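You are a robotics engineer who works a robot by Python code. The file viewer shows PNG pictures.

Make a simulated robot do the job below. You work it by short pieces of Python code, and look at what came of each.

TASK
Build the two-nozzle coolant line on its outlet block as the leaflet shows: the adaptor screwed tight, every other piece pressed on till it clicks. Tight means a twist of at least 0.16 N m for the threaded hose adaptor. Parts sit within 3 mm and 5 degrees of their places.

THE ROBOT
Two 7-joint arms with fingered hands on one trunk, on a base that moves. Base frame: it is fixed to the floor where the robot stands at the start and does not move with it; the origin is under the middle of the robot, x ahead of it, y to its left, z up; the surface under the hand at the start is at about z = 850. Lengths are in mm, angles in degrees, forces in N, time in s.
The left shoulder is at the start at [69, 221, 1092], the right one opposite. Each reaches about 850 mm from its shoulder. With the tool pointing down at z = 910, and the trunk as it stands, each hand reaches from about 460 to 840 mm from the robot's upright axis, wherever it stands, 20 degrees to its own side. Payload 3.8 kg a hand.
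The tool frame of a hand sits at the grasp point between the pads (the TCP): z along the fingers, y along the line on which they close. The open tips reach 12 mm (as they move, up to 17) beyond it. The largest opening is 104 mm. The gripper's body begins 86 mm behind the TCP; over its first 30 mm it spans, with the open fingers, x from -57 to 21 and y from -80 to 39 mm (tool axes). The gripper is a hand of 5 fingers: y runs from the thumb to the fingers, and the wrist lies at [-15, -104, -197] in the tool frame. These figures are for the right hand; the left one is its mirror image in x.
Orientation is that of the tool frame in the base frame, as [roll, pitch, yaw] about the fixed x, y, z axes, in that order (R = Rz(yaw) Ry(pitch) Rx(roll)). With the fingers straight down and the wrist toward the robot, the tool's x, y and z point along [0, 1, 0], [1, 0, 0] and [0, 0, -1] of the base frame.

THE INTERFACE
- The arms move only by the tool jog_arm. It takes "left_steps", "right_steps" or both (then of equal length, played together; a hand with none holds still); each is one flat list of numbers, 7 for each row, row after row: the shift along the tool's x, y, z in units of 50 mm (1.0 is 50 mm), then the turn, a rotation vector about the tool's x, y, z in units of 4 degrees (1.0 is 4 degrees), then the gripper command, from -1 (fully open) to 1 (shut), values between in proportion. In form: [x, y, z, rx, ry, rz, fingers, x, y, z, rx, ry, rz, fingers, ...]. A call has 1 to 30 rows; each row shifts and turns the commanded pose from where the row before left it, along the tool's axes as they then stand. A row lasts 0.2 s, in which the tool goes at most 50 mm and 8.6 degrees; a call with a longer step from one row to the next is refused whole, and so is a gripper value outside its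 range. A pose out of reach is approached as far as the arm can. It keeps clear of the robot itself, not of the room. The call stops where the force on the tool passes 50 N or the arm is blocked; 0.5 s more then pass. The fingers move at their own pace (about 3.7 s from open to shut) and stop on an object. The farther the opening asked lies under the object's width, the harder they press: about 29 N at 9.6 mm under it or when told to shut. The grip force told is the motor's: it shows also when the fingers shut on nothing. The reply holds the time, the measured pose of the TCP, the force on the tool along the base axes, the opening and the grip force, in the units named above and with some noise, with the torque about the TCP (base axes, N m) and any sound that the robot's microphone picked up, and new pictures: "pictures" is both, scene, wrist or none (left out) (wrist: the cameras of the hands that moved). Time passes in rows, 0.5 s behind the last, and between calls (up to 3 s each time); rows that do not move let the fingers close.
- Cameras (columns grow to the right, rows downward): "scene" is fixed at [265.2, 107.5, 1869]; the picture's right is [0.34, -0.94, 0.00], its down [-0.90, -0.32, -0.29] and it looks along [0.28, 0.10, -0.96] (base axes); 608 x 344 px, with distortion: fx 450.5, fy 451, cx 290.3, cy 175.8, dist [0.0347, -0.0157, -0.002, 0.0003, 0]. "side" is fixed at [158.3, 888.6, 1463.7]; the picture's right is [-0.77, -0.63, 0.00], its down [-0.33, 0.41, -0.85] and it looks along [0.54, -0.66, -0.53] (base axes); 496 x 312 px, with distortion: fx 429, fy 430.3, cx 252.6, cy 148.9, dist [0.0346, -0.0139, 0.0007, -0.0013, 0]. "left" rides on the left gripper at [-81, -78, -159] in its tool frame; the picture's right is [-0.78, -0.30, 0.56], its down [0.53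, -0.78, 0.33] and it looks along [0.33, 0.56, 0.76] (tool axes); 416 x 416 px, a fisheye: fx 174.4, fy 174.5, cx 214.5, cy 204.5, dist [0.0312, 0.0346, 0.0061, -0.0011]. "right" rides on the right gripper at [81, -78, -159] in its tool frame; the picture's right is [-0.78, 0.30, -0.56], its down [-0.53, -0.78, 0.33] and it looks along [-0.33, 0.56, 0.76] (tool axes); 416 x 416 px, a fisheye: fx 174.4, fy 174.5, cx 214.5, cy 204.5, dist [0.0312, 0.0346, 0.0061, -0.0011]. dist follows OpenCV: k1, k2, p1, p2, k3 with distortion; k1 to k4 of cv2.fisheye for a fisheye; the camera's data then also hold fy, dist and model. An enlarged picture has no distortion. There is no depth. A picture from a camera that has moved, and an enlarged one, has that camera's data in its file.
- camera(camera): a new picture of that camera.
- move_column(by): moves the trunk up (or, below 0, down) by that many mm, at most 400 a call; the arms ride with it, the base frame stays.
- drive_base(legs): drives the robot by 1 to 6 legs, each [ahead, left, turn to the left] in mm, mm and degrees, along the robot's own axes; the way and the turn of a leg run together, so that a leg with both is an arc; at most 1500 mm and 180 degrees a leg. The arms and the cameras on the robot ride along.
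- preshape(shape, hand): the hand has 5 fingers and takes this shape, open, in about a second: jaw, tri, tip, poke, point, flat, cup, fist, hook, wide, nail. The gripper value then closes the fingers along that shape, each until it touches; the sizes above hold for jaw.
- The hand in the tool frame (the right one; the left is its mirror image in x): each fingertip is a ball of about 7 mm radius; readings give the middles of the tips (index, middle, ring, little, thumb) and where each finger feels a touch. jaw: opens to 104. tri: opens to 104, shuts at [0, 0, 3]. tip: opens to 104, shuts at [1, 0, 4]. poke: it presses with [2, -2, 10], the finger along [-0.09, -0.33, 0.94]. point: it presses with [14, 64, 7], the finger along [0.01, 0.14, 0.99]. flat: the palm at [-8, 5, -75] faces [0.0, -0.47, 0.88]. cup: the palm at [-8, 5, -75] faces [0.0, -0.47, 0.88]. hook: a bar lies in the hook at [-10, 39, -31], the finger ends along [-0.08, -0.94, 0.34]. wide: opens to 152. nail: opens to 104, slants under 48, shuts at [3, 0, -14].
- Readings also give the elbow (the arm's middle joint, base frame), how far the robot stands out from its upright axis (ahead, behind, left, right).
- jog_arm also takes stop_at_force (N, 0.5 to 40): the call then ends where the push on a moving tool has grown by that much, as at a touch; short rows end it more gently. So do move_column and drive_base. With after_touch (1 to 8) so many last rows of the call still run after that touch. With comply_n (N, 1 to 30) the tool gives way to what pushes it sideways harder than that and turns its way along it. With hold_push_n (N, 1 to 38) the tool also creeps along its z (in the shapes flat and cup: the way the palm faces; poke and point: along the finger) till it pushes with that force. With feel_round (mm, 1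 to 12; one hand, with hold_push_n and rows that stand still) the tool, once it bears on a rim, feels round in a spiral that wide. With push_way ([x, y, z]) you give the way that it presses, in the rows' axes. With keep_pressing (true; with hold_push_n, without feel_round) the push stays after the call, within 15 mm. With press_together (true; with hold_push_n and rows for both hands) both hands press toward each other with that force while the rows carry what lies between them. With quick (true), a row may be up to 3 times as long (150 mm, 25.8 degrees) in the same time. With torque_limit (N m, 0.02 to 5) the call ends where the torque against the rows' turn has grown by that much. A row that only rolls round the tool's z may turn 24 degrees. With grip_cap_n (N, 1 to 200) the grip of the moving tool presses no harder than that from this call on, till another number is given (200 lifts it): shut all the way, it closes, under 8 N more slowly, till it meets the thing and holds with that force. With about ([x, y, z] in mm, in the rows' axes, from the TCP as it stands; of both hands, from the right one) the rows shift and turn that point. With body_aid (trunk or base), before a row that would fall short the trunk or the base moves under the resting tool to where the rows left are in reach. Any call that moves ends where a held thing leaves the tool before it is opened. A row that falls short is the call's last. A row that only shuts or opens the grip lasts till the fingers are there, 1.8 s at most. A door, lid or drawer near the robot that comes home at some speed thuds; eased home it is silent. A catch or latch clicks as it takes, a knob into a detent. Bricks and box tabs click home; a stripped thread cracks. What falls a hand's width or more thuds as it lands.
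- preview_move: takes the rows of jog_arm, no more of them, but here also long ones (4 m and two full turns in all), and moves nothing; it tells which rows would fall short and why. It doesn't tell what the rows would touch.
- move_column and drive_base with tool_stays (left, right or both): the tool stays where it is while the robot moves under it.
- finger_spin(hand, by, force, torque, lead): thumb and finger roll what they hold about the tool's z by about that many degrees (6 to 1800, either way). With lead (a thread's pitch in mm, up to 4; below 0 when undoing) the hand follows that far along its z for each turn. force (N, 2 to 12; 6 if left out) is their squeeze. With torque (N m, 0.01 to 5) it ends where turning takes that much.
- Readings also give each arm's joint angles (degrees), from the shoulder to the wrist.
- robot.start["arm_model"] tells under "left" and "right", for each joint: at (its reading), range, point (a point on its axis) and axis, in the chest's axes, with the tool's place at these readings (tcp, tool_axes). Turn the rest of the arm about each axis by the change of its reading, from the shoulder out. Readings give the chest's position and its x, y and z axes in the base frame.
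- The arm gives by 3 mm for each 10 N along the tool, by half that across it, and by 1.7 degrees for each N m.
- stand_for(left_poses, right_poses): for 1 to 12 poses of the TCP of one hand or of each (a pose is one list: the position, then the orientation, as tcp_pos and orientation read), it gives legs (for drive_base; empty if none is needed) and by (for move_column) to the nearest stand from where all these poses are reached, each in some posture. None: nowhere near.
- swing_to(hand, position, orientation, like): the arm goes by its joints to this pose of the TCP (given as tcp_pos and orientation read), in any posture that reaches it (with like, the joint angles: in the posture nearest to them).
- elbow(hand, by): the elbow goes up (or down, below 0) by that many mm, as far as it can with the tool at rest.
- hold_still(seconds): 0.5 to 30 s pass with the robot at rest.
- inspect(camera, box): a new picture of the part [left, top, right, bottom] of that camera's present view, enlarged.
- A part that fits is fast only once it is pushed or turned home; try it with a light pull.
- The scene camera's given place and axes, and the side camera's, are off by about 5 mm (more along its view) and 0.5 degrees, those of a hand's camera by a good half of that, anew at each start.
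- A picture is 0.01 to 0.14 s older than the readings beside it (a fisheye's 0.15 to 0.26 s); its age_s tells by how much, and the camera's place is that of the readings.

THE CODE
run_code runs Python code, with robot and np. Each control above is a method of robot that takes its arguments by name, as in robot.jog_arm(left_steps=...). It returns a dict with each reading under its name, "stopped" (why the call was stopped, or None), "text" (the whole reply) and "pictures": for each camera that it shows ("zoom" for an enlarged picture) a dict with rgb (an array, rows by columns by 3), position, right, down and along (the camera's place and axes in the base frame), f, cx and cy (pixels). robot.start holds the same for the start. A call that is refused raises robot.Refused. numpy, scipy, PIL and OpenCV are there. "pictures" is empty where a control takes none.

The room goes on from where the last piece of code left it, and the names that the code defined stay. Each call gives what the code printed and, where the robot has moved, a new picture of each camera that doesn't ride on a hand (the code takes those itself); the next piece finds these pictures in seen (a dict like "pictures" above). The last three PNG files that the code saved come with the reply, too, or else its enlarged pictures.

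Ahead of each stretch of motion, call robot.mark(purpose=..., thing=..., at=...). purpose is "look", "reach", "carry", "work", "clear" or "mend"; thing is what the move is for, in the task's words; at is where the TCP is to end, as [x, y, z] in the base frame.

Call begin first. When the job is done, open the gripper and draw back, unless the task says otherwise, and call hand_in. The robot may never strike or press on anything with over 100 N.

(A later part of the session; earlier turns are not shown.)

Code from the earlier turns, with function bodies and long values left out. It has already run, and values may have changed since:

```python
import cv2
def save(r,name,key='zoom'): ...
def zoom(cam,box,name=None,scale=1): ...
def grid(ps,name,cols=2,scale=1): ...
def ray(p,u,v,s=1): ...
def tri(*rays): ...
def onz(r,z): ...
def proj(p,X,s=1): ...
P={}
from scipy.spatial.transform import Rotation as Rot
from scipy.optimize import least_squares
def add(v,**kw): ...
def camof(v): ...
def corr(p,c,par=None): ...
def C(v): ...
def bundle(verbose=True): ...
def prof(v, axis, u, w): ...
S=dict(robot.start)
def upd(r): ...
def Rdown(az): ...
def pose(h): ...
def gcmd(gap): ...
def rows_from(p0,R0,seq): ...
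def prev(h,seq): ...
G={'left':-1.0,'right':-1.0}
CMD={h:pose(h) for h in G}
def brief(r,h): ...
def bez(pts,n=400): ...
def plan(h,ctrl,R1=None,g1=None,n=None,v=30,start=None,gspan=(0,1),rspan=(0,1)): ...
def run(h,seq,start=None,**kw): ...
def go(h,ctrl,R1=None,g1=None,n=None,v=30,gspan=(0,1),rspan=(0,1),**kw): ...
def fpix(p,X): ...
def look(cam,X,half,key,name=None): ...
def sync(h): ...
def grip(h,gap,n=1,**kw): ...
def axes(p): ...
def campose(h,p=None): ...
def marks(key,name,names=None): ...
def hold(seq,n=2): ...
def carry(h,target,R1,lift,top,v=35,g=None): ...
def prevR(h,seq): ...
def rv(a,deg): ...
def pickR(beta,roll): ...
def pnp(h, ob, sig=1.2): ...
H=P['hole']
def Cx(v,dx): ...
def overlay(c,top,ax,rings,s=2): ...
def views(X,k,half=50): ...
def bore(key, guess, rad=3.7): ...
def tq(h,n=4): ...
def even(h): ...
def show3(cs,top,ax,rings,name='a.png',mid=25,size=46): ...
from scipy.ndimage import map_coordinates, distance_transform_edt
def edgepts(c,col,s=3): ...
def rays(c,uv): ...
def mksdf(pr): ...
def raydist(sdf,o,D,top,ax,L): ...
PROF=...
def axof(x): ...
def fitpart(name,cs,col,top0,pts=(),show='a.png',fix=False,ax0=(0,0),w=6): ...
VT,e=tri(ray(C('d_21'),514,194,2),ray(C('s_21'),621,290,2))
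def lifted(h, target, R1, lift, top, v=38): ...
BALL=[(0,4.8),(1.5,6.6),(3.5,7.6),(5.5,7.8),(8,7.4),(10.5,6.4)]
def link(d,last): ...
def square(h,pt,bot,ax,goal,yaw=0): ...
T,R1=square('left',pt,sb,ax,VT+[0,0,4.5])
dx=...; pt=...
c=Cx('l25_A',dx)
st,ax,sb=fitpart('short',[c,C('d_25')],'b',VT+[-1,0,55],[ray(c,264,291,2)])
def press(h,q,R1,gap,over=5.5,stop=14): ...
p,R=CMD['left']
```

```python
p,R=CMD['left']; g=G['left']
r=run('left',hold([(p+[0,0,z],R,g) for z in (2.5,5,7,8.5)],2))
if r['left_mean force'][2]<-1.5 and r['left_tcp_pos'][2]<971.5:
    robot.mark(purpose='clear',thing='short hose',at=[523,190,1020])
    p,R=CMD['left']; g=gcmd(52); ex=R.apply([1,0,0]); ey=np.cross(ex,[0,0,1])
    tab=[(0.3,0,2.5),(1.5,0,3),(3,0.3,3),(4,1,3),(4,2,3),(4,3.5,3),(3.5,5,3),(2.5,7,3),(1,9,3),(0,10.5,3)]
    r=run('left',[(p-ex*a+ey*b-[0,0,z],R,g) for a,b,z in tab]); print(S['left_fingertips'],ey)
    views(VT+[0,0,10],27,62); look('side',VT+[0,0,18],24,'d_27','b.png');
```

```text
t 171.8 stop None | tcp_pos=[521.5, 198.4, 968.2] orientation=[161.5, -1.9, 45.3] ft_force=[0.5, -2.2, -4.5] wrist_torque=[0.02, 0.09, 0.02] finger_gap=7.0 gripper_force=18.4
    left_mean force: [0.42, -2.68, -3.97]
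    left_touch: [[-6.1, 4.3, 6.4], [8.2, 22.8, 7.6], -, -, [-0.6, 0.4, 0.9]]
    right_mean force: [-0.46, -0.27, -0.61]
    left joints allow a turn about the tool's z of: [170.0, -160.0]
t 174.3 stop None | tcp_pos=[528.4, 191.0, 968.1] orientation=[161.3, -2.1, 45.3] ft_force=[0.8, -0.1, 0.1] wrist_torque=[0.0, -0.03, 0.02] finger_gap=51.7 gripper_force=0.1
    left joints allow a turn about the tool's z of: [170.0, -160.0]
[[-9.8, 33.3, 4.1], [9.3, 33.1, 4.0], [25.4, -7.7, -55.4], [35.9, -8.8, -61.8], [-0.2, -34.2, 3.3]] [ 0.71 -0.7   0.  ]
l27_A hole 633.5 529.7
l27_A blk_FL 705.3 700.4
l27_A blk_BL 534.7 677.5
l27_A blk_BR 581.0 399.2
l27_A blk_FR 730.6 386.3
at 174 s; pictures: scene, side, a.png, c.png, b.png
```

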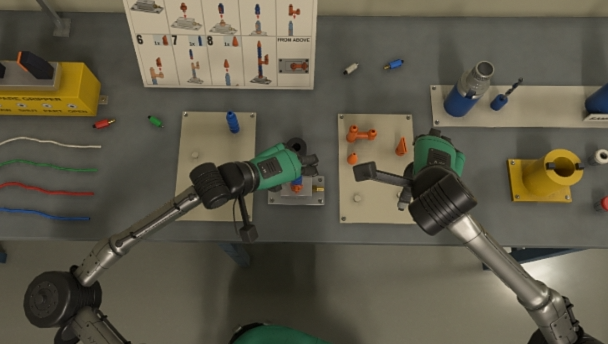

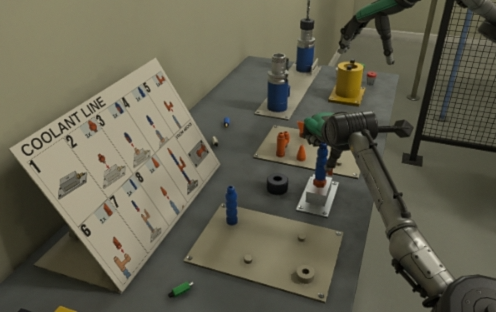

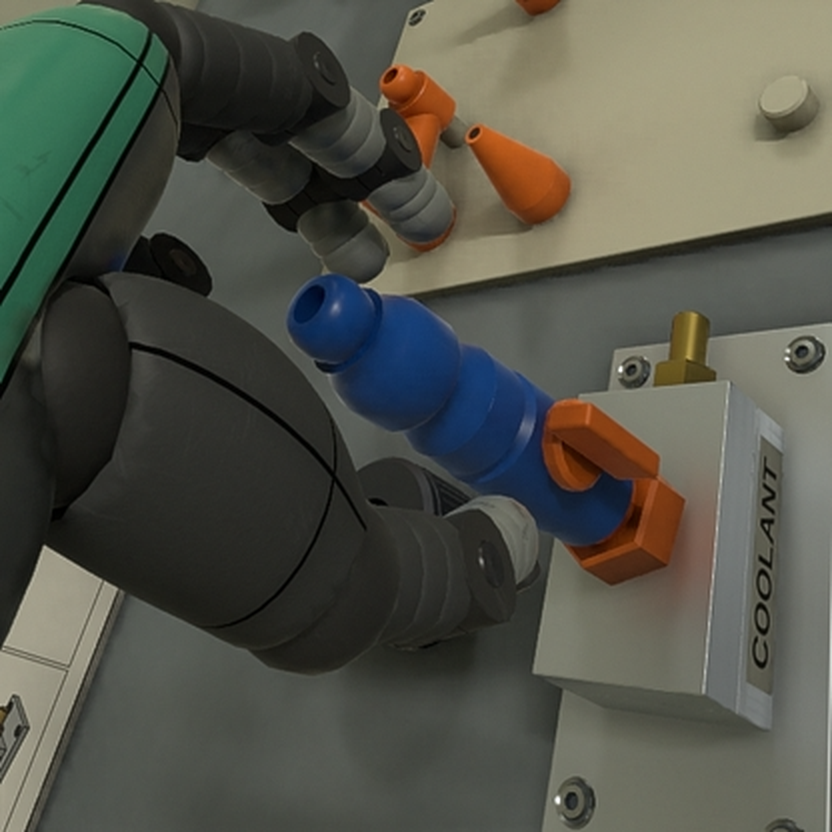

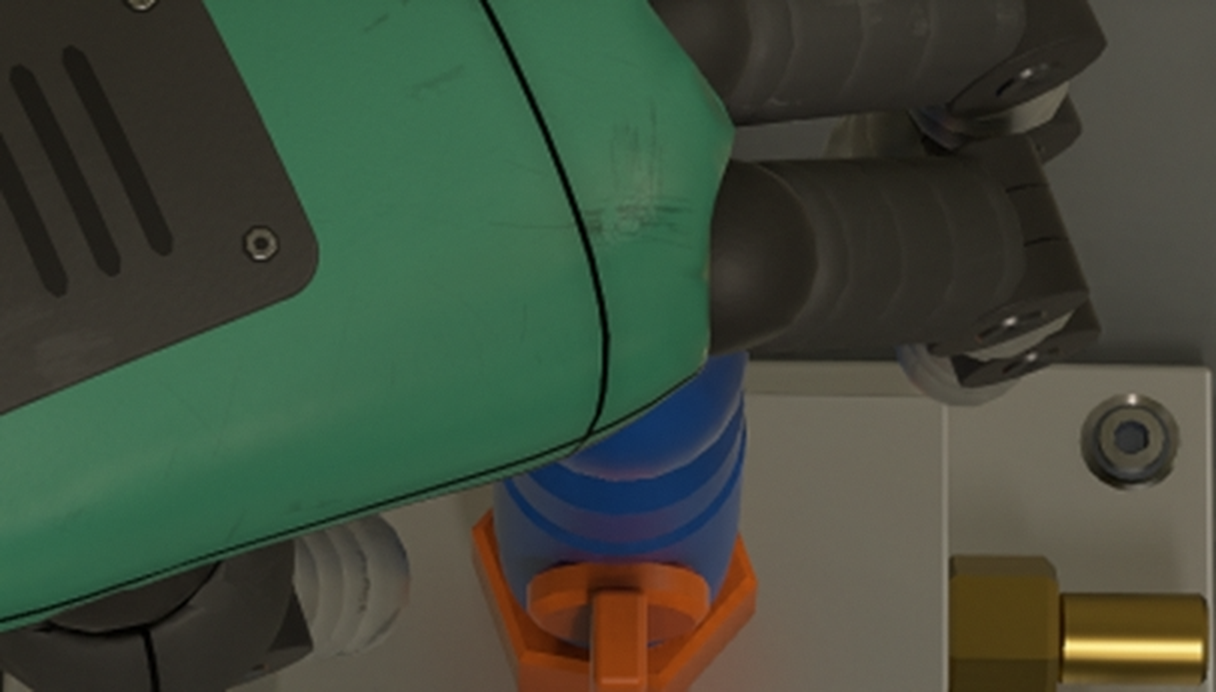

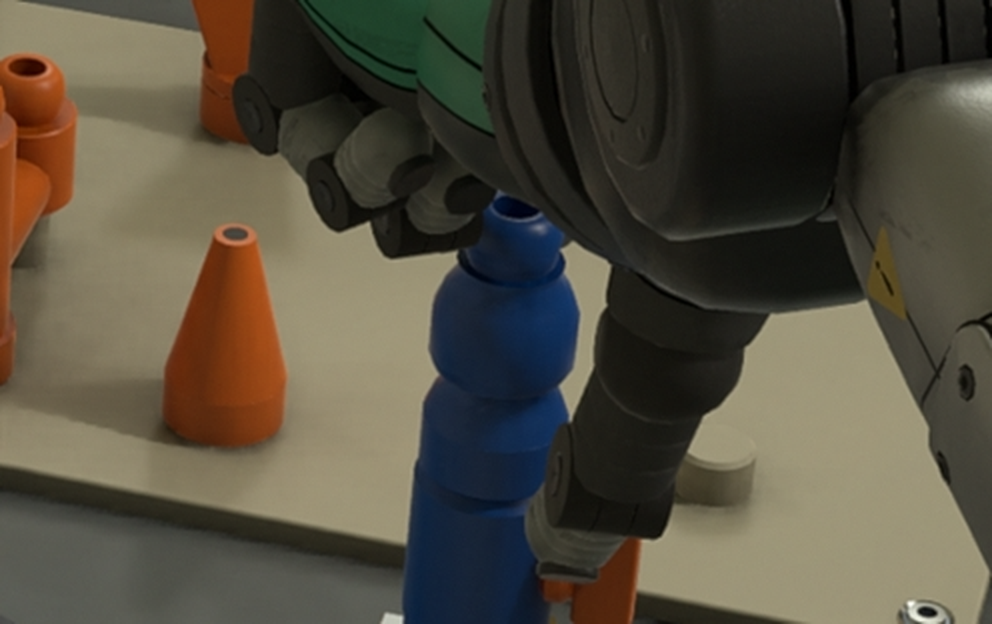

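```python
def run2(sl,sr,**kw):
    n=max(len(sl),len(sr)); sl=hold(sl,n-len(sl)); sr=hold(sr,n-len(sr))
    a=dict(left_steps=rows_from(*CMD['left'],sl),right_steps=rows_from(*CMD['right'],sr))
    pv=robot.preview_move(**a)['text']
    if not pv.startswith('every'): print(pv); return None
    r=upd(robot.jog_arm(**a,**kw))
    for h,s in(('left',sl),('right',sr)):
        G[h]=s[-1][2]; CMD[h]=(np.array(s[-1][0],float),s[-1][1]) if not r['stopped'] else pose(h); brief(r,h)
    return r
TE=tri(ray(C('sR'),371,200,2),ray(C('dR'),374,236,2))[0]; TE2=tri(ray(C('sR'),587,246,2),ray(C('dR'),428,224,2))[0]; print(TE,TE2,P['tee'],P['cone'])
LG=P['long'].copy()
robot.mark(purpose='reach',thing='tee',at=[TE[0],TE[1],895.5])
r=upd(robot.preshape(shape='tri',hand='right'))
CMD['left']=((pose('left')[0]+campose('left')[0])/2,pose('left')[1]); CMD['right']=((pose('right')[0]+campose('right')[0])/2,pose('right')[1])
sl=lifted('left',(LG[0],LG[1],975),Rdown(-60),50,1035)
Rt_=Rdown(19.2)
sr=plan('right',[(TE[0],TE[1],1060),(TE[0],TE[1],945)],Rt_,gcmd(38),n=len(sl),gspan=(0,.85))
r=run2(hold(sl,3),sr); print(S['right_fingertips'],campose('right')[0],campose('left')[0])
look('right',TE+[-10,0,-25],70,'r28_A');marks('r28_A','a.png')
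look('side',VT+[0,0,18],24,'d_28','b.png');look('scene',VT+[0,0,30],16,'s_28','c.png');
```

```text
[700.4  113.13 920.95] [715.65  69.47 899.24] [700.47 113.08 920.78] [648.81  93.57 896.53]
t 178.5 stop None | tcp_pos=[626.5, 385.5, 973.3] orientation=[-179.9, -0.1, 29.9] ft_force=[0.3, 0.1, 0.2] wrist_torque=[0.0, -0.01, -0.01] finger_gap=51.9 gripper_force=0.1
    left_mean force: [-0.15, -0.02, -0.12]
    right_mean force: [-0.21, 0.13, -0.12]
    left joints allow a turn about the tool's z of: [20.0, -190.0]
    right joints allow a turn about the tool's z of: [20.0, -10.0]
t 178.5 stop None | tcp_pos=[701.3, 112.5, 944.4] orientation=[-180.0, 0.0, 109.2] ft_force=[-0.6, 0.1, 0.5] wrist_torque=[0.01, -0.02, 0.0] finger_gap=36.6 gripper_force=0.0
    left_mean force: [-0.15, -0.02, -0.12]
    right_mean force: [-0.21, 0.13, -0.12]
    left joints allow a turn about the tool's z of: [20.0, -190.0]
    right joints allow a turn about the tool's z of: [20.0, -10.0]
[[9.6, 25.1, 4.2], [-9.1, 25.3, 3.7], [-25.4, -6.9, -54.8], [-35.4, -7.5, -62.0], [0.6, -27.7, 2.0]] [701.73 110.7  944.92] [627.73 385.37 973.27]
r28_A tee 533.1 318.7
r28_A tee2 626.2 405.8
r28_A cone 407.5 547.6
r28_A Rscr_BL 448.5 174.7
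r28_A Rscr_BR 786.9 384.0
r28_A Rcor_BL 434.6 143.4
r28_A Rcor_BR 802.4 374.6
r28_A flat_B 790.6 555.3
at 179 s; pictures: scene, side, a.png, b.png, c.png
```

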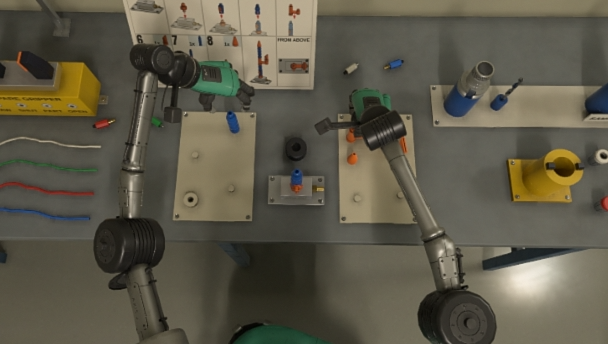

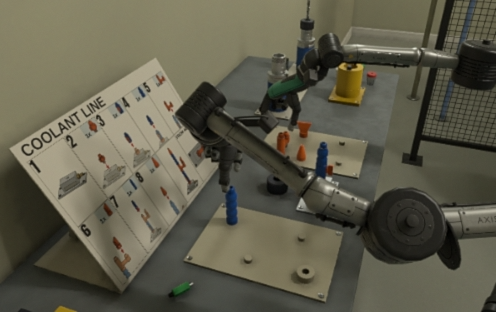

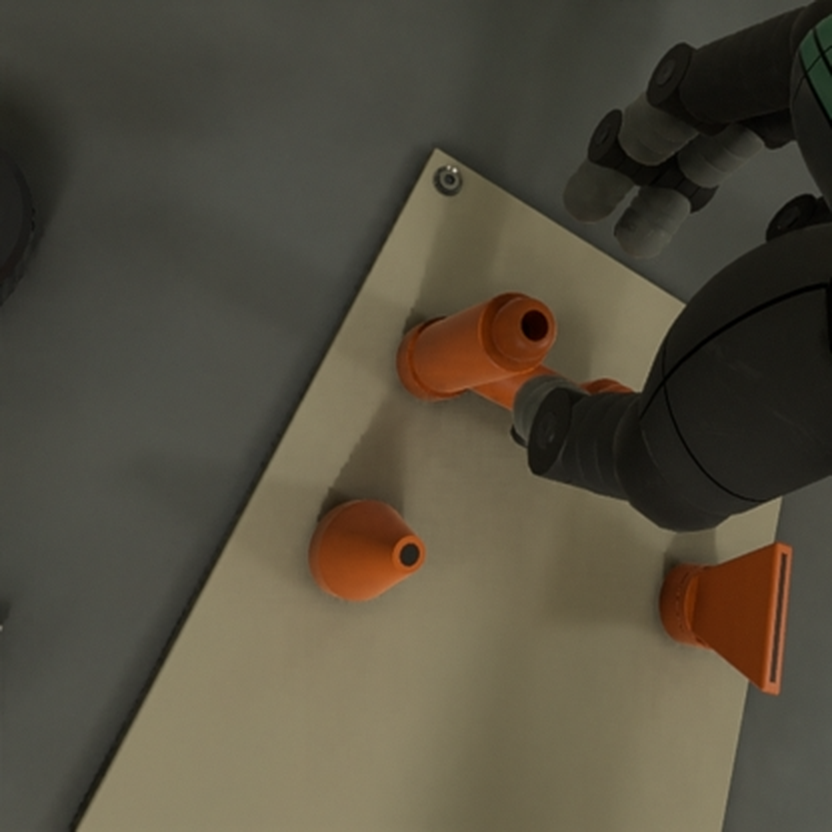

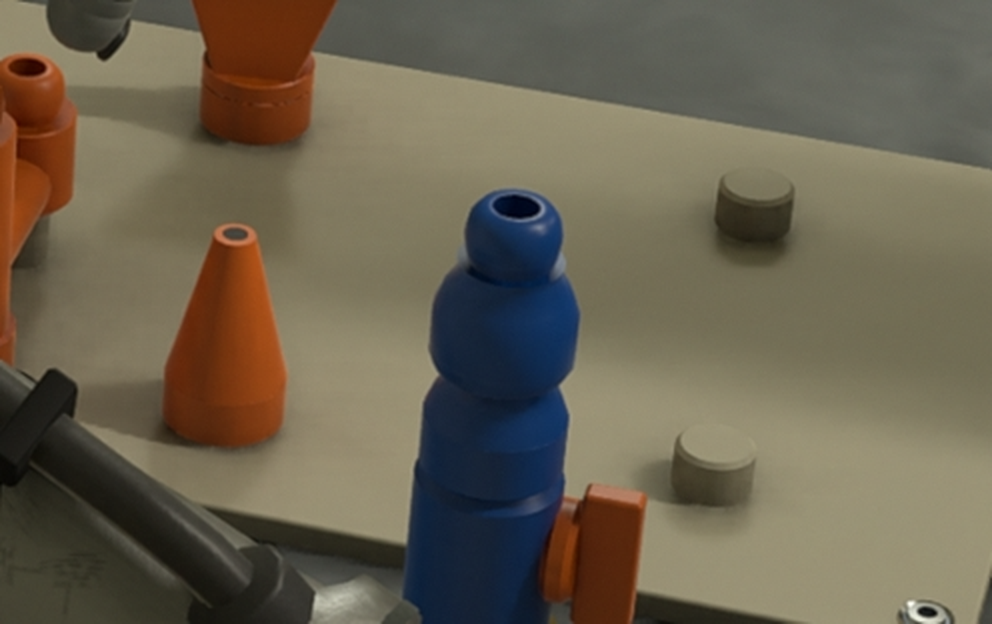

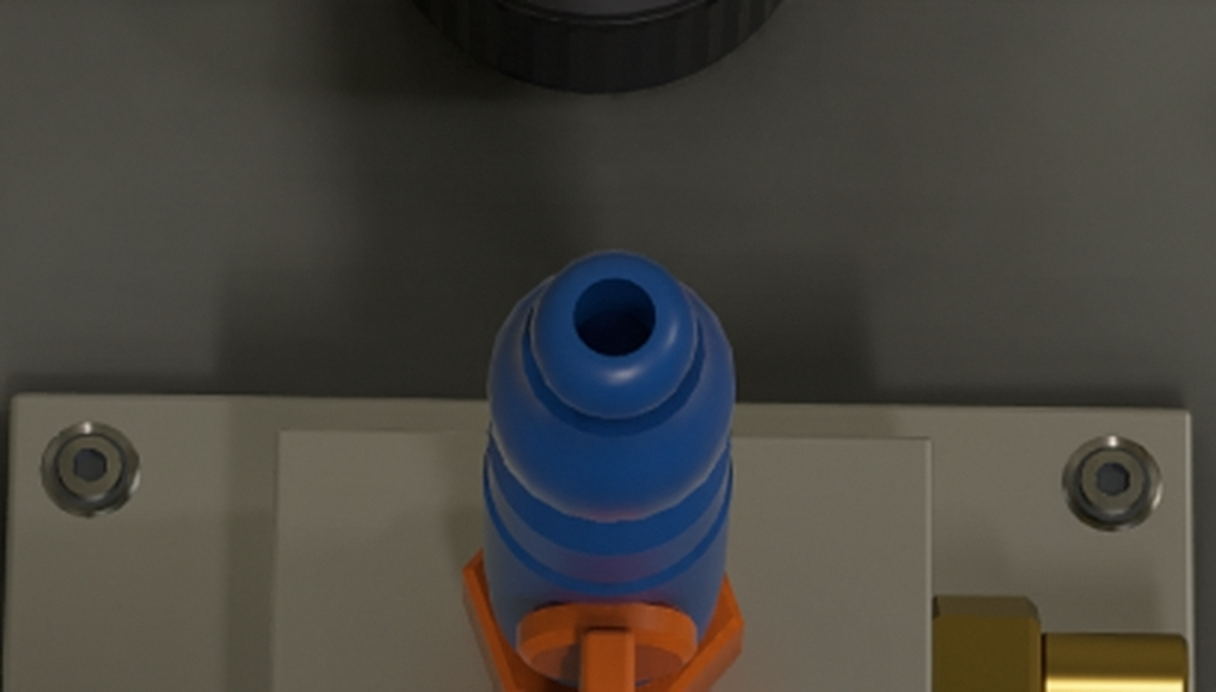

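```python
ST,e=tri(ray(C('d_28'),517,206,2),ray(C('s_28'),615,317,2)); print(ST,e,ST-VT); P['s_top']=ST
pt,Rt,dx=pnp('right',[('tee','r28_A',535,325),('cone','r28_A',409,554),('Rscr_BL','r28_A',449,180),('Rcor_BL','r28_A',436,149)]);print(pt)
print(S['right_joint angles'],S['right_elbow'],S['left_joint angles'],S['left_elbow'],S['chest position'])
c=Cx('r28_A',dx)
f1,e1=tri(ray(c,786,553,2),ray(C('sR'),934,323,2)); f2,e2=tri(ray(c,772,682,2),ray(C('sR'),962,481,2)); print(f1,f2,e1,e2)
a=onz(ray(c,786,553,2),899.5);b=onz(ray(c,772,682,2),899.5);print((a+b)/2,np.degrees(np.arctan2(*(a-b)[1::-1])))
CMD['right']=(pt,Rt_); T=np.array([TE[0],TE[1],895.5])-Rt_.apply([0,0.5,0])
seq=hold(plan('right',[(T[0],T[1],925),T],n=5),3)
pv=robot.preview_move(right_steps=rows_from(*CMD['right'],seq))['text']; print(pv)
if pv.startswith('every'):
    r=run('right',seq); print(S['right_fingertips'],campose('right')[0],S['right_joint angles'])
    look('right',TE+[-5,0,-25],65,'r29_A');marks('r29_A','a.png')
    look('side',TE+[0,0,-20],24,'d_29','b.png');look('scene',TE+[0,0,-20],20,'s_29','c.png');
```

```text
[534.56 192.7  993.14] [0.08, 0.08] [-0.25 -0.06 40.26]
shift [0.54 1.47 0.6  0.02 0.   0.  ] res [-0.5  0.1  0.2  0.2  0.6 -0.2 -0.3 -0.6]
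[702.27 112.18 945.51]
[105.3, -10.8, -84.0, 32.1, -108.7, 62.1, -153.0] [350.3, -137.9, 1112.6] [88.6, 46.4, -41.4, 49.9, 89.7, -94.8, -59.3] [284.6, 418.0, 1065.1] [29.5, 0.4, 1099.7]
[723.8   -0.52 899.08] [693.05 -14.96 898.7 ] [0.32, 0.32] [0.03, 0.03]
[708.33  -7.26 899.5 ] 24.228248647671435
every row is in reach
right fingertips at the last pose, as now bent (base frame): [[720.0, 130.0, 892.0], [726.0, 113.0, 892.0], [700.0, 87.0, 951.0], [703.0, 77.0, 958.0], [673.0, 104.0, 893.0]]
t 180.2 stop None | tcp_pos=[699.2, 114.1, 895.1] orientation=[-180.0, 0.0, 109.2] ft_force=[-1.1, 0.7, 0.0] wrist_torque=[0.03, 0.0, 0.0] finger_gap=36.6 gripper_force=0.0
    left_mean force: [0.0, 0.0, -0.3]
    right_mean force: [-0.13, -0.04, -0.01]
    right joints allow a turn about the tool's z of: [20.0, -10.0]
[[9.6, 25.1, 4.2], [-9.1, 25.3, 3.7], [-25.4, -6.9, -54.8], [-35.4, -7.5, -62.0], [0.6, -27.7, 2.0]] [698.45 112.3  894.98] [100.9, -8.9, -86.9, 36.2, -111.2, 58.4, -149.2]
r29_A tee 514.1 341.6
r29_A tee2 617.6 467.6
r29_A cone 348.8 661.5
r29_A Rscr_BL 356.9 167.2
r29_A Rscr_BR 779.3 447.3
r29_A Rcor_BL 337.1 126.7
r29_A Rcor_BR 795.7 435.8
r29_A flat_B 828.0 669.4
at 180 s; pictures: scene, side, a.png, b.png, c.png
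```

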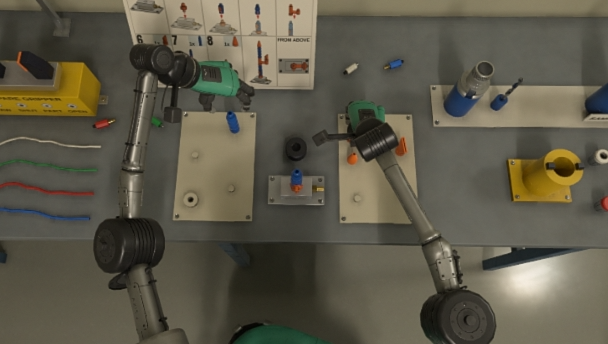

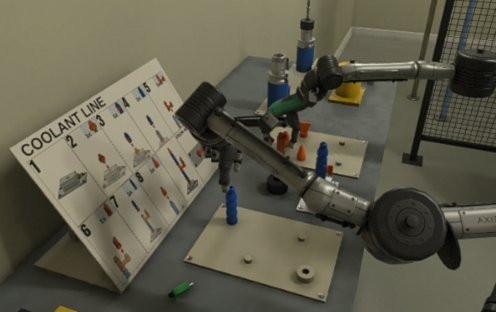

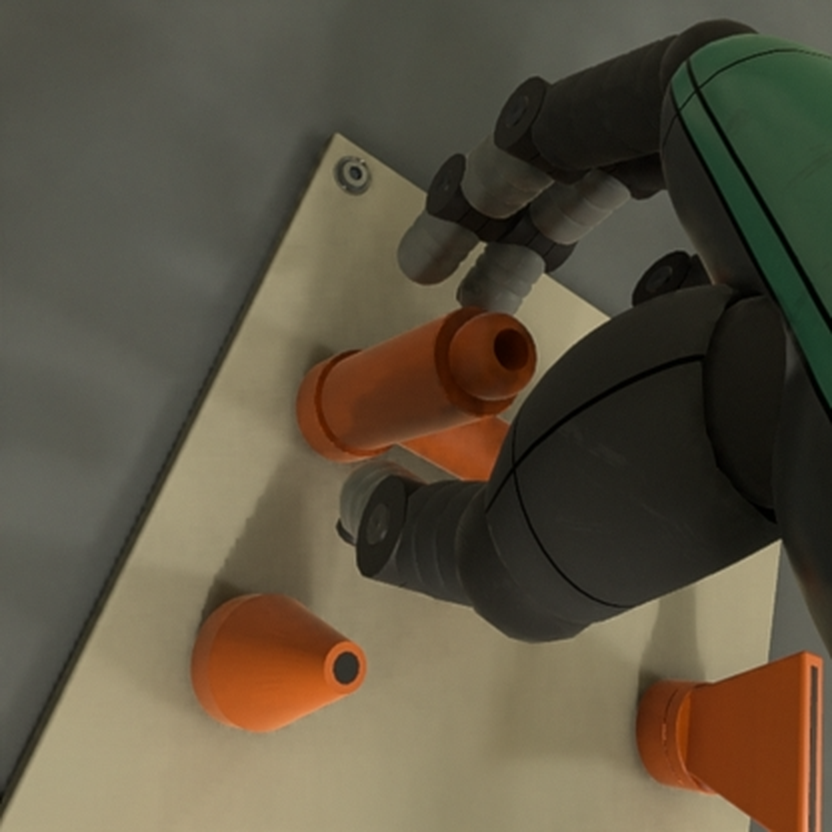

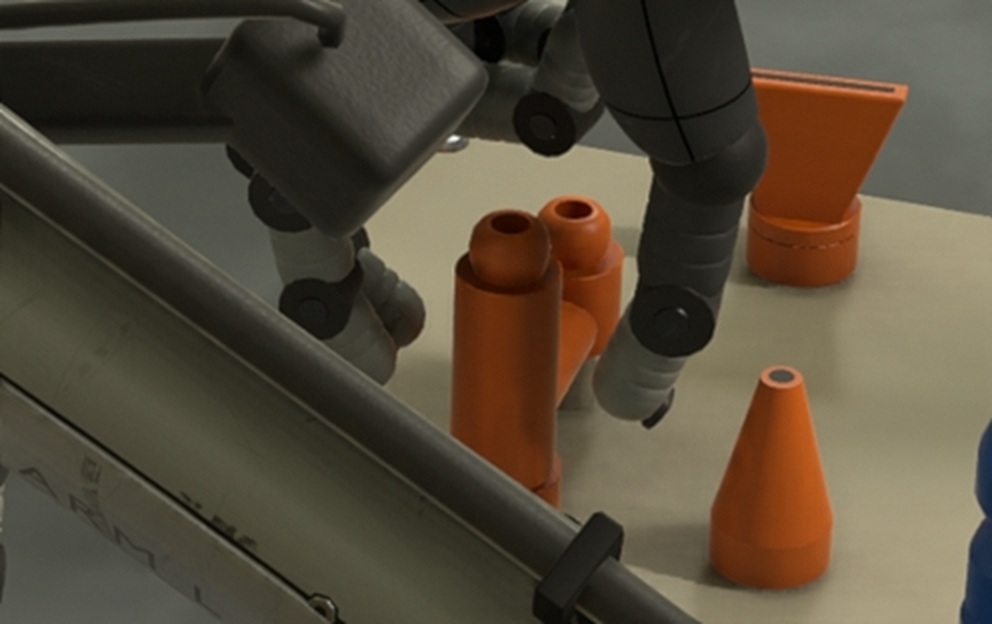

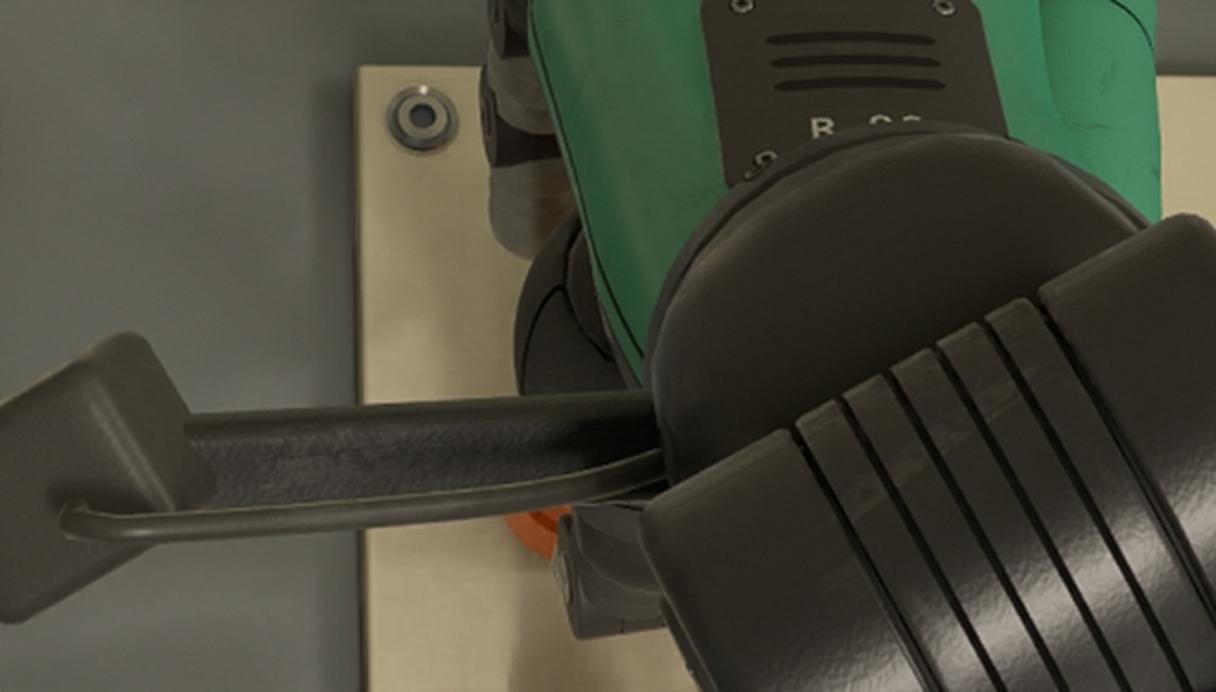

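```python
pt,Rt,dx=pnp('right',[('tee','r29_A',511,350),('cone','r29_A',346,668),('Rscr_BL','r29_A',355,173),('Rcor_BL','r29_A',335,132)]);print(pt,Rt.inv().apply(TE-pt))
CMD['right']=(pt,Rt_)
r=grip('right',0,4,grip_cap_n=12); print(S['right_fingertips'])
look('right',TE+[-5,0,-25],65,'r30_A','a.png')
if even('right'):
    T=np.array([ST[0],ST[1],1039.5])+np.r_[(pt-TE)[:2],0]
    seq=hold(lifted('right',T,Rt_,50,1075,v=35),3)
    print([(round(float(np.hypot(*(q-ST)[:2]))),round(q[2]-41-993)) for q,_,_ in seq])
    pv=robot.preview_move(right_steps=rows_from(*CMD['right'],seq))['text']; print(pv)
    if pv.startswith('every'):
        robot.mark(purpose='carry',thing='tee',at=T.tolist())
        r=run('right',seq); print(S['right_fingertips'],campose('right')[0])
        look('right',ST+[0,0,0],70,'r31_A');marks('r31_A','a.png',['blk_FL','blk_FR','blk_BL','blk_BR','bscr_FL','bscr_FR','bscr_BL','bscr_BR'])
        look('side',ST+[5,-10,35],26,'d_31','b.png');look('left',ST+[5,-15,35],36,'l31_A','c.png')
```

```text
shift [ 0.73  0.84  1.2   0.    0.01 -0.  ] res [-0.  -0.9 -0.1  0.5 -0.  -0.1  0.3  0.4]
[699.18 113.14 896.18] [ -0.36   1.05 -24.77]
t 182.3 stop None | tcp_pos=[699.1, 114.3, 895.4] orientation=[-180.0, 0.0, 109.2] ft_force=[0.0, 0.3, 0.5] wrist_torque=[0.01, 0.0, 0.03] finger_gap=12.6 gripper_force=8.1
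    left_mean force: [-0.08, -0.07, 0.02]
    right_mean force: [-0.04, -0.07, 0.15]
    right_touch: [[6.5, 9.2, 3.7], [-6.4, 9.9, 3.9], -, -, [-0.7, -8.9, 3.8]]
    right joints allow a turn about the tool's z of: [20.0, -10.0]
[[9.2, 12.9, 4.8], [-9.2, 14.2, 3.0], [-25.8, -7.0, -63.1], [-36.1, -6.7, -67.8], [-0.2, -15.4, 2.8]]
[(183, -133), (183, -121), (183, -102), (183, -78), (182, -49), (178, -18), (163, 11), (134, 28), (101, 35), (69, 37), (41, 36), (17, 32), (1, 22), (1, 10), (1, 6), (1, 6), (1, 6), (1, 6)]
every row is in reach
right fingertips at the last pose, as now bent (base frame): [[542.0, 206.0, 1035.0], [549.0, 189.0, 1035.0], [534.0, 168.0, 1102.0], [538.0, 157.0, 1107.0], [519.0, 188.0, 1036.0]]
t 186.0 stop None | tcp_pos=[531.6, 191.8, 1039.1] orientation=[-180.0, 0.0, 109.2] ft_force=[-1.2, -0.1, 0.5] wrist_torque=[-0.01, -0.02, -0.01] finger_gap=12.6 gripper_force=8.3
    left_mean force: [-0.14, -0.06, -0.07]
    right_mean force: [0.05, 0.04, -0.44]
    right_touch: [[7.0, 8.1, 3.6], [-6.0, 10.7, 3.8], -, -, [-0.7, -9.6, 2.3]]
    right joints allow a turn about the tool's z of: [40.0, -40.0]
[[9.0, 12.0, 3.4], [-8.5, 13.7, 3.6], [-24.8, -3.6, -66.8], [-36.7, -5.3, -70.5], [-0.2, -15.4, 2.8]] [ 529.66  190.49 1037.66]
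r31_A blk_FL 190.8 438.5
r31_A blk_BL 254.2 325.7
r31_A blk_BR 414.9 411.6
r31_A blk_FR 368.6 522.2
r31_A bscr_BL 188.1 304.1
r31_A bscr_FL 108.7 432.7
r31_A bscr_FR 382.4 557.7
r31_A bscr_BR 432.4 433.5
at 186 s; pictures: scene, side, a.png, b.png, c.png
```

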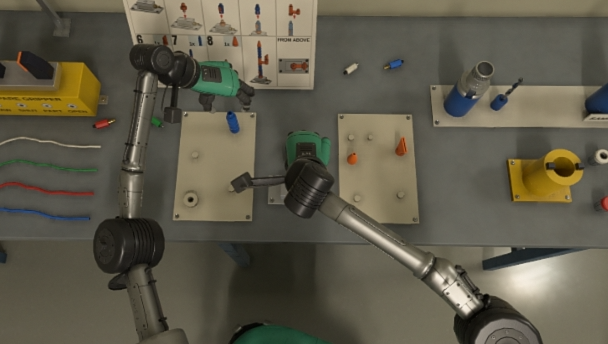

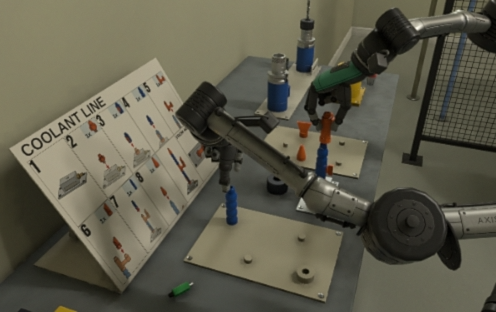

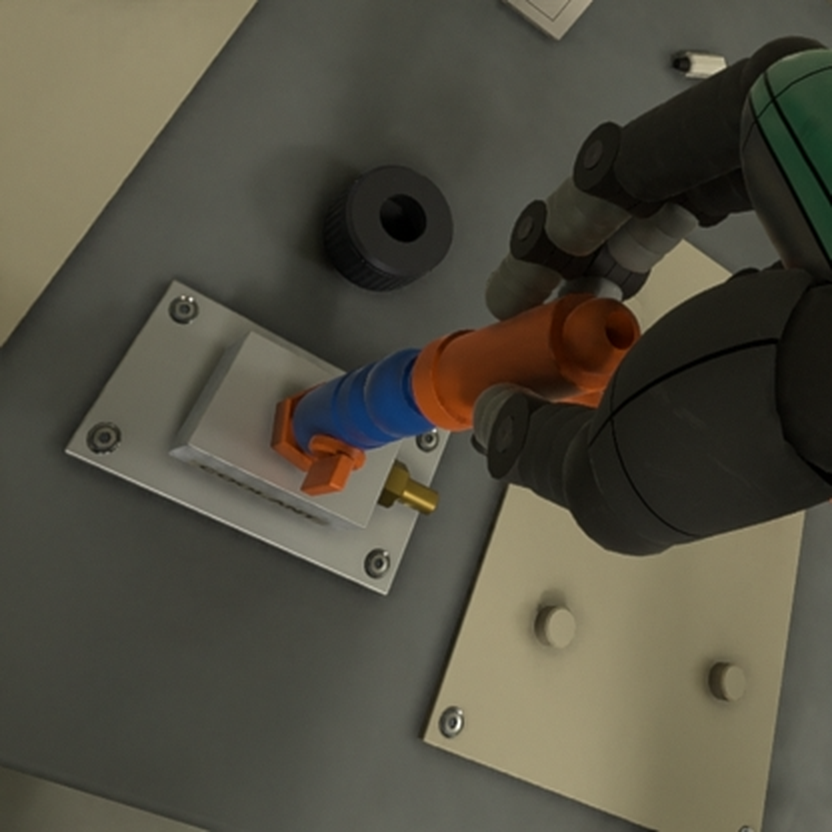

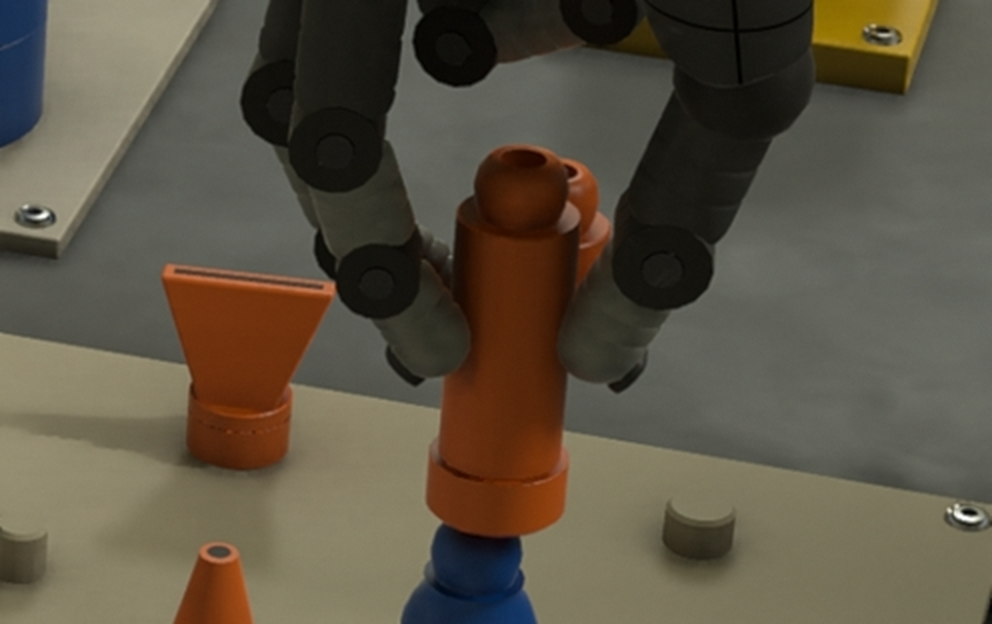

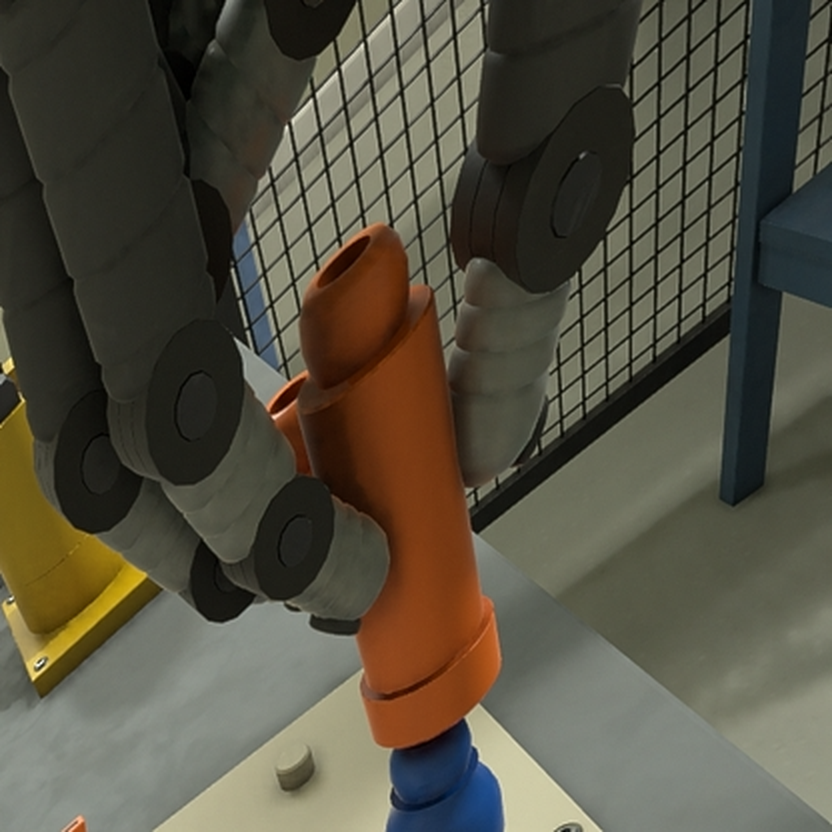

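```python
pt,Rt,dx=pnp('right',[('blk_FL','r31_A',186,444),('blk_BL','r31_A',250,331),('blk_FR','r31_A',365,528),('bscr_BL','r31_A',184,309),('bscr_FL','r31_A',104,437),('bscr_FR','r31_A',378,563),('bscr_BR','r31_A',428,439),('Rscr_FL','r31_A',452,722)]);print(pt)
cr=Cx('r31_A',dx)
look('left',H+[0,0,50],50,'l31_B');marks('l31_B','b.png')
PROF['tee']=BALL+[(10.6,10.5),(56.5,10.5),(56.6,11.8),(66,11.8)]
def refine(c,top,ax,pr,rng=0.9):
    # outline points of the model, moved to the strongest colour step along the normal
    L=pr[-1][0]; a=np.cross(ax,[1,0,0]);a/=np.linalg.norm(a);b=np.cross(ax,a);t=np.linspace(0,2*np.pi,72)[:,None]; s=4
    h,w=c['rgb'].shape[:2]; m=np.zeros((h*s,w*s),np.uint8)
    rs=[proj(c,top-ax*d+r_*(np.cos(t)*a+np.sin(t)*b),s) for d,r_ in pr]
    for u,v in zip(rs,rs[1:]): cv2.fillConvexPoly(m,cv2.convexHull(np.round(np.r_[u,v]).astype(np.int32)),1)
    k=max(cv2.findContours(m,cv2.RETR_EXTERNAL,cv2.CHAIN_APPROX_NONE)[0],key=len)[:,0].astype(float)
    tg=np.roll(k,-8,0)-np.roll(k,8,0); nr=np.c_[tg[:,1],-tg[:,0]]; nr/=np.linalg.norm(nr,axis=1)[:,None]+1e-9
    k=((k+.5)/s-.5)[::8]; nr=nr[::8]; pxmm=c['f']/((top-c['position'])@c['along']); o=np.linspace(-1,1,41)*rng*pxmm
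    im=cv2.GaussianBlur(np.sqrt(c['rgb'].astype(np.float32)),(0,0),0.7); Q_=k[:,None]+nr[:,None]*o[None,:,None]
    v=np.stack([map_coordinates(im[...,i],[Q_[...,1],Q_[...,0]],order=3,mode='nearest') for i in range(3)],-1); g=np.linalg.norm(np.gradient(v,o,axis=1),axis=-1)
    j=g.argmax(1); ok=(j>1)&(j<39)&(g.max(1)>0.35)
    return Q_[np.arange(len(k)),j][ok],k
def fit2(name,cs,top0,pts=(),ax0=(0,0),show='a.png',w=4):
    pr=PROF[name];sdf=mksdf(pr);L=pr[-1][0]; x=np.r_[top0,ax0]
    for rng in (2.0,1.3,0.9,0.8):
        E=[refine(c,x[:3],axof(x),pr,rng)[0] for c in cs]; D=[rays(c,e) for c,e in zip(cs,E)]
        def f(x):
            R=np.concatenate([raydist(sdf,c['position'],d,x[:3],axof(x),L) for c,d in zip(cs,D)]); sc=rng/4; R=np.sign(R)*sc*np.sqrt(np.log1p((R/sc)**2))
            return np.concatenate([R]+[w*np.cross(x[:3]-o,d) for o,d in pts])
        x=x+least_squares(lambda y:f(x+y-10),np.ones(5)*10,diff_step=0.004).x-10
    top,ax=x[:3],axof(x); print(name,'top',top,'lean x,y',x[3:],'bottom',top-ax*L); ims=[]
    for c in cs:
        X=top-ax*L/2; pxmm=c['f']/((X-c['position'])@c['along']); s=int(max(2,round(650/((L+30)*pxmm)))); im=overlay(c,top,ax,[],s)
        for u,v in refine(c,top,ax,pr)[1]: cv2.circle(im,(int((u+.5)*s),int((v+.5)*s)),1,(0,255,0),-1)
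        im=np.pad(im,((400,400),(400,400),(0,0))); u,v=proj(c,X,s).astype(int)+400; ims.append(im[v-380:v+380,u-300:u+300])
    grid(ims,show,len(ims)); return top,ax,top-ax*L
pts=[ray(cr,618,328,2),ray(C('d_31'),523,158,2)]
tt,e=tri(*pts); print(tt-ST,e)
tt,ax,tb=fit2('tee',[cr,C('d_31')],tt,pts); print(tt-ST,tb-ST)
```

```text
shift [ 1.86  0.36  1.1   0.03  0.01 -0.03] res [-0.1  0.1 -0.2 -0.2 -0.8 -0.3 -0.2 -0.  -0.1  1.1  0.3 -0.2  0.7 -0.9  0.7 -0.2]
[ 531.52  190.85 1038.77]
l31_B hole 350.5 646.9
l31_B blk_FL 486.5 682.1
l31_B blk_BL 322.4 762.6
l31_B blk_BR 239.6 617.5
l31_B blk_FR 377.7 537.0
l31_B bscr_FL 540.5 785.3
l31_B bscr_FR 372.3 556.2
l31_B cone 16.7 525.3
l31_B Rpeg 263.0 424.6
l31_B Rscr_FL 428.1 400.7
l31_B Rscr_FR 261.8 219.8
l31_B bscr_BR 224.1 640.5
l31_B ad_top 338.4 578.2
l31_B v_top 316.7 459.0
l31_B s_top 289.1 299.3
[ 0.68 -3.24 70.6 ] [0.14, 0.14]
tee top [ 535.34  189.34 1063.6 ] lean x,y [ 2.27 -1.99] bottom [532.73 191.63 997.69]
[ 0.78 -3.35 70.45] [-1.83 -1.06  4.55]
at 186 s; pictures: b.png, a.png
```

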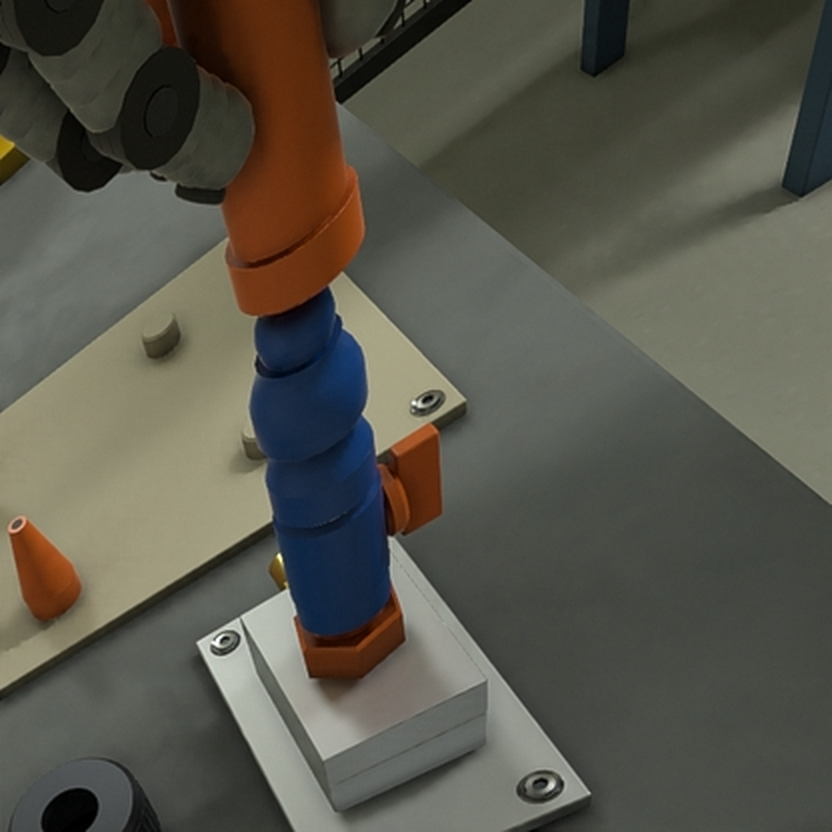

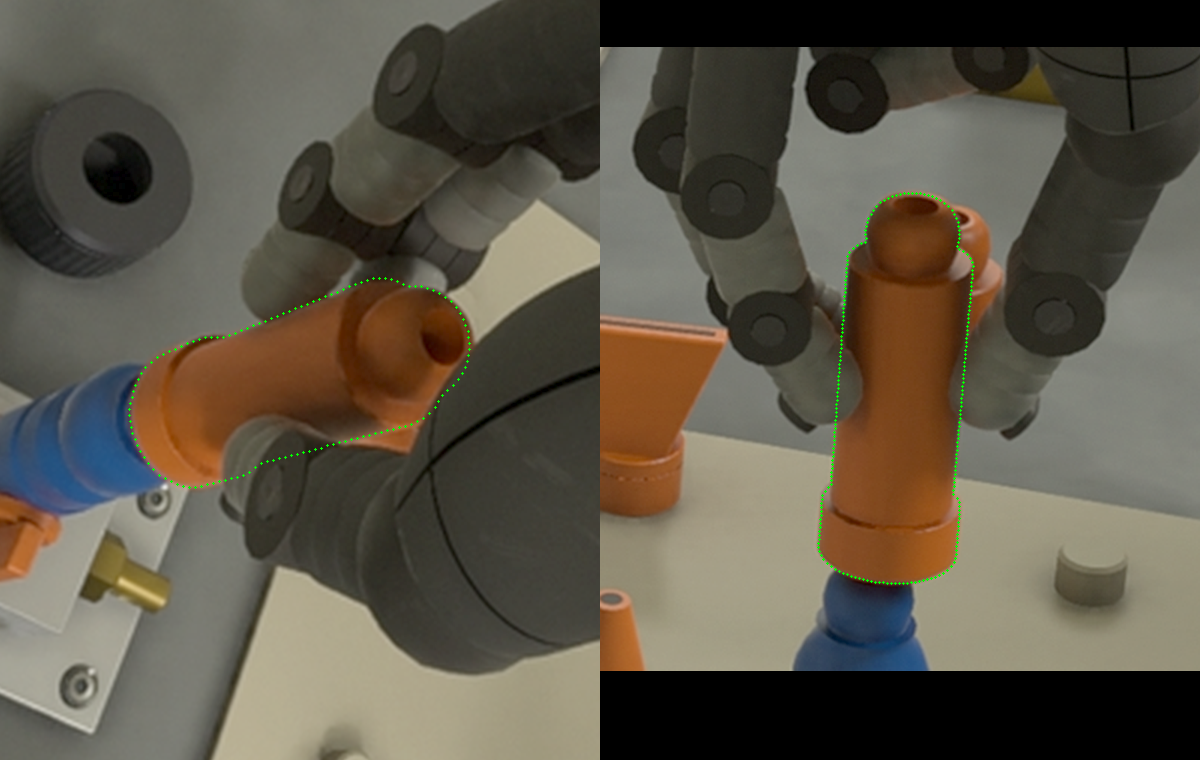

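```python
w=np.cross([0,0,1],ax); Dl=Rot.from_rotvec(w/np.linalg.norm(w)*np.arccos(ax[2]))
cd=C('d_31'); cl=C('l31_A')
print('left top',proj(cl,tt,2))
for az in (-66,-68,-70.75,-73,-75,-77,-80):
    u=np.array([np.cos(np.radians(az)),np.sin(np.radians(az)),0])
    B=tt+Dl.apply(46.2*u-[0,0,21.7]); Bc=B-ax*5.5
    print(az,proj(cd,Bc+cd['right']*7.8,2),proj(cd,B+cd['right']*3.7,2),proj(cl,B,2))
zoomc=zoom('side',[312,103,342,122],'a.png',2)
```

```text
left top [335.73 262.82]
-66 [585.69 193.99] [565.06 165.75] [273.69 402.84]
-68 [594.79 194.96] [574.18 166.71] [281.26 395.07]
-70.75 [607.25 196.5 ] [586.66 168.24] [291.93 384.35]
-73 [617.37 197.94] [596.8  169.67] [300.87 375.57]
-75 [626.31 199.35] [605.75 171.06] [308.97 367.76]
-77 [635.17 200.89] [614.62 172.58] [317.22 359.96]
-80 [648.31 203.42] [627.78 175.09] [329.86 348.26]
at 186 s; pictures: a.png
```

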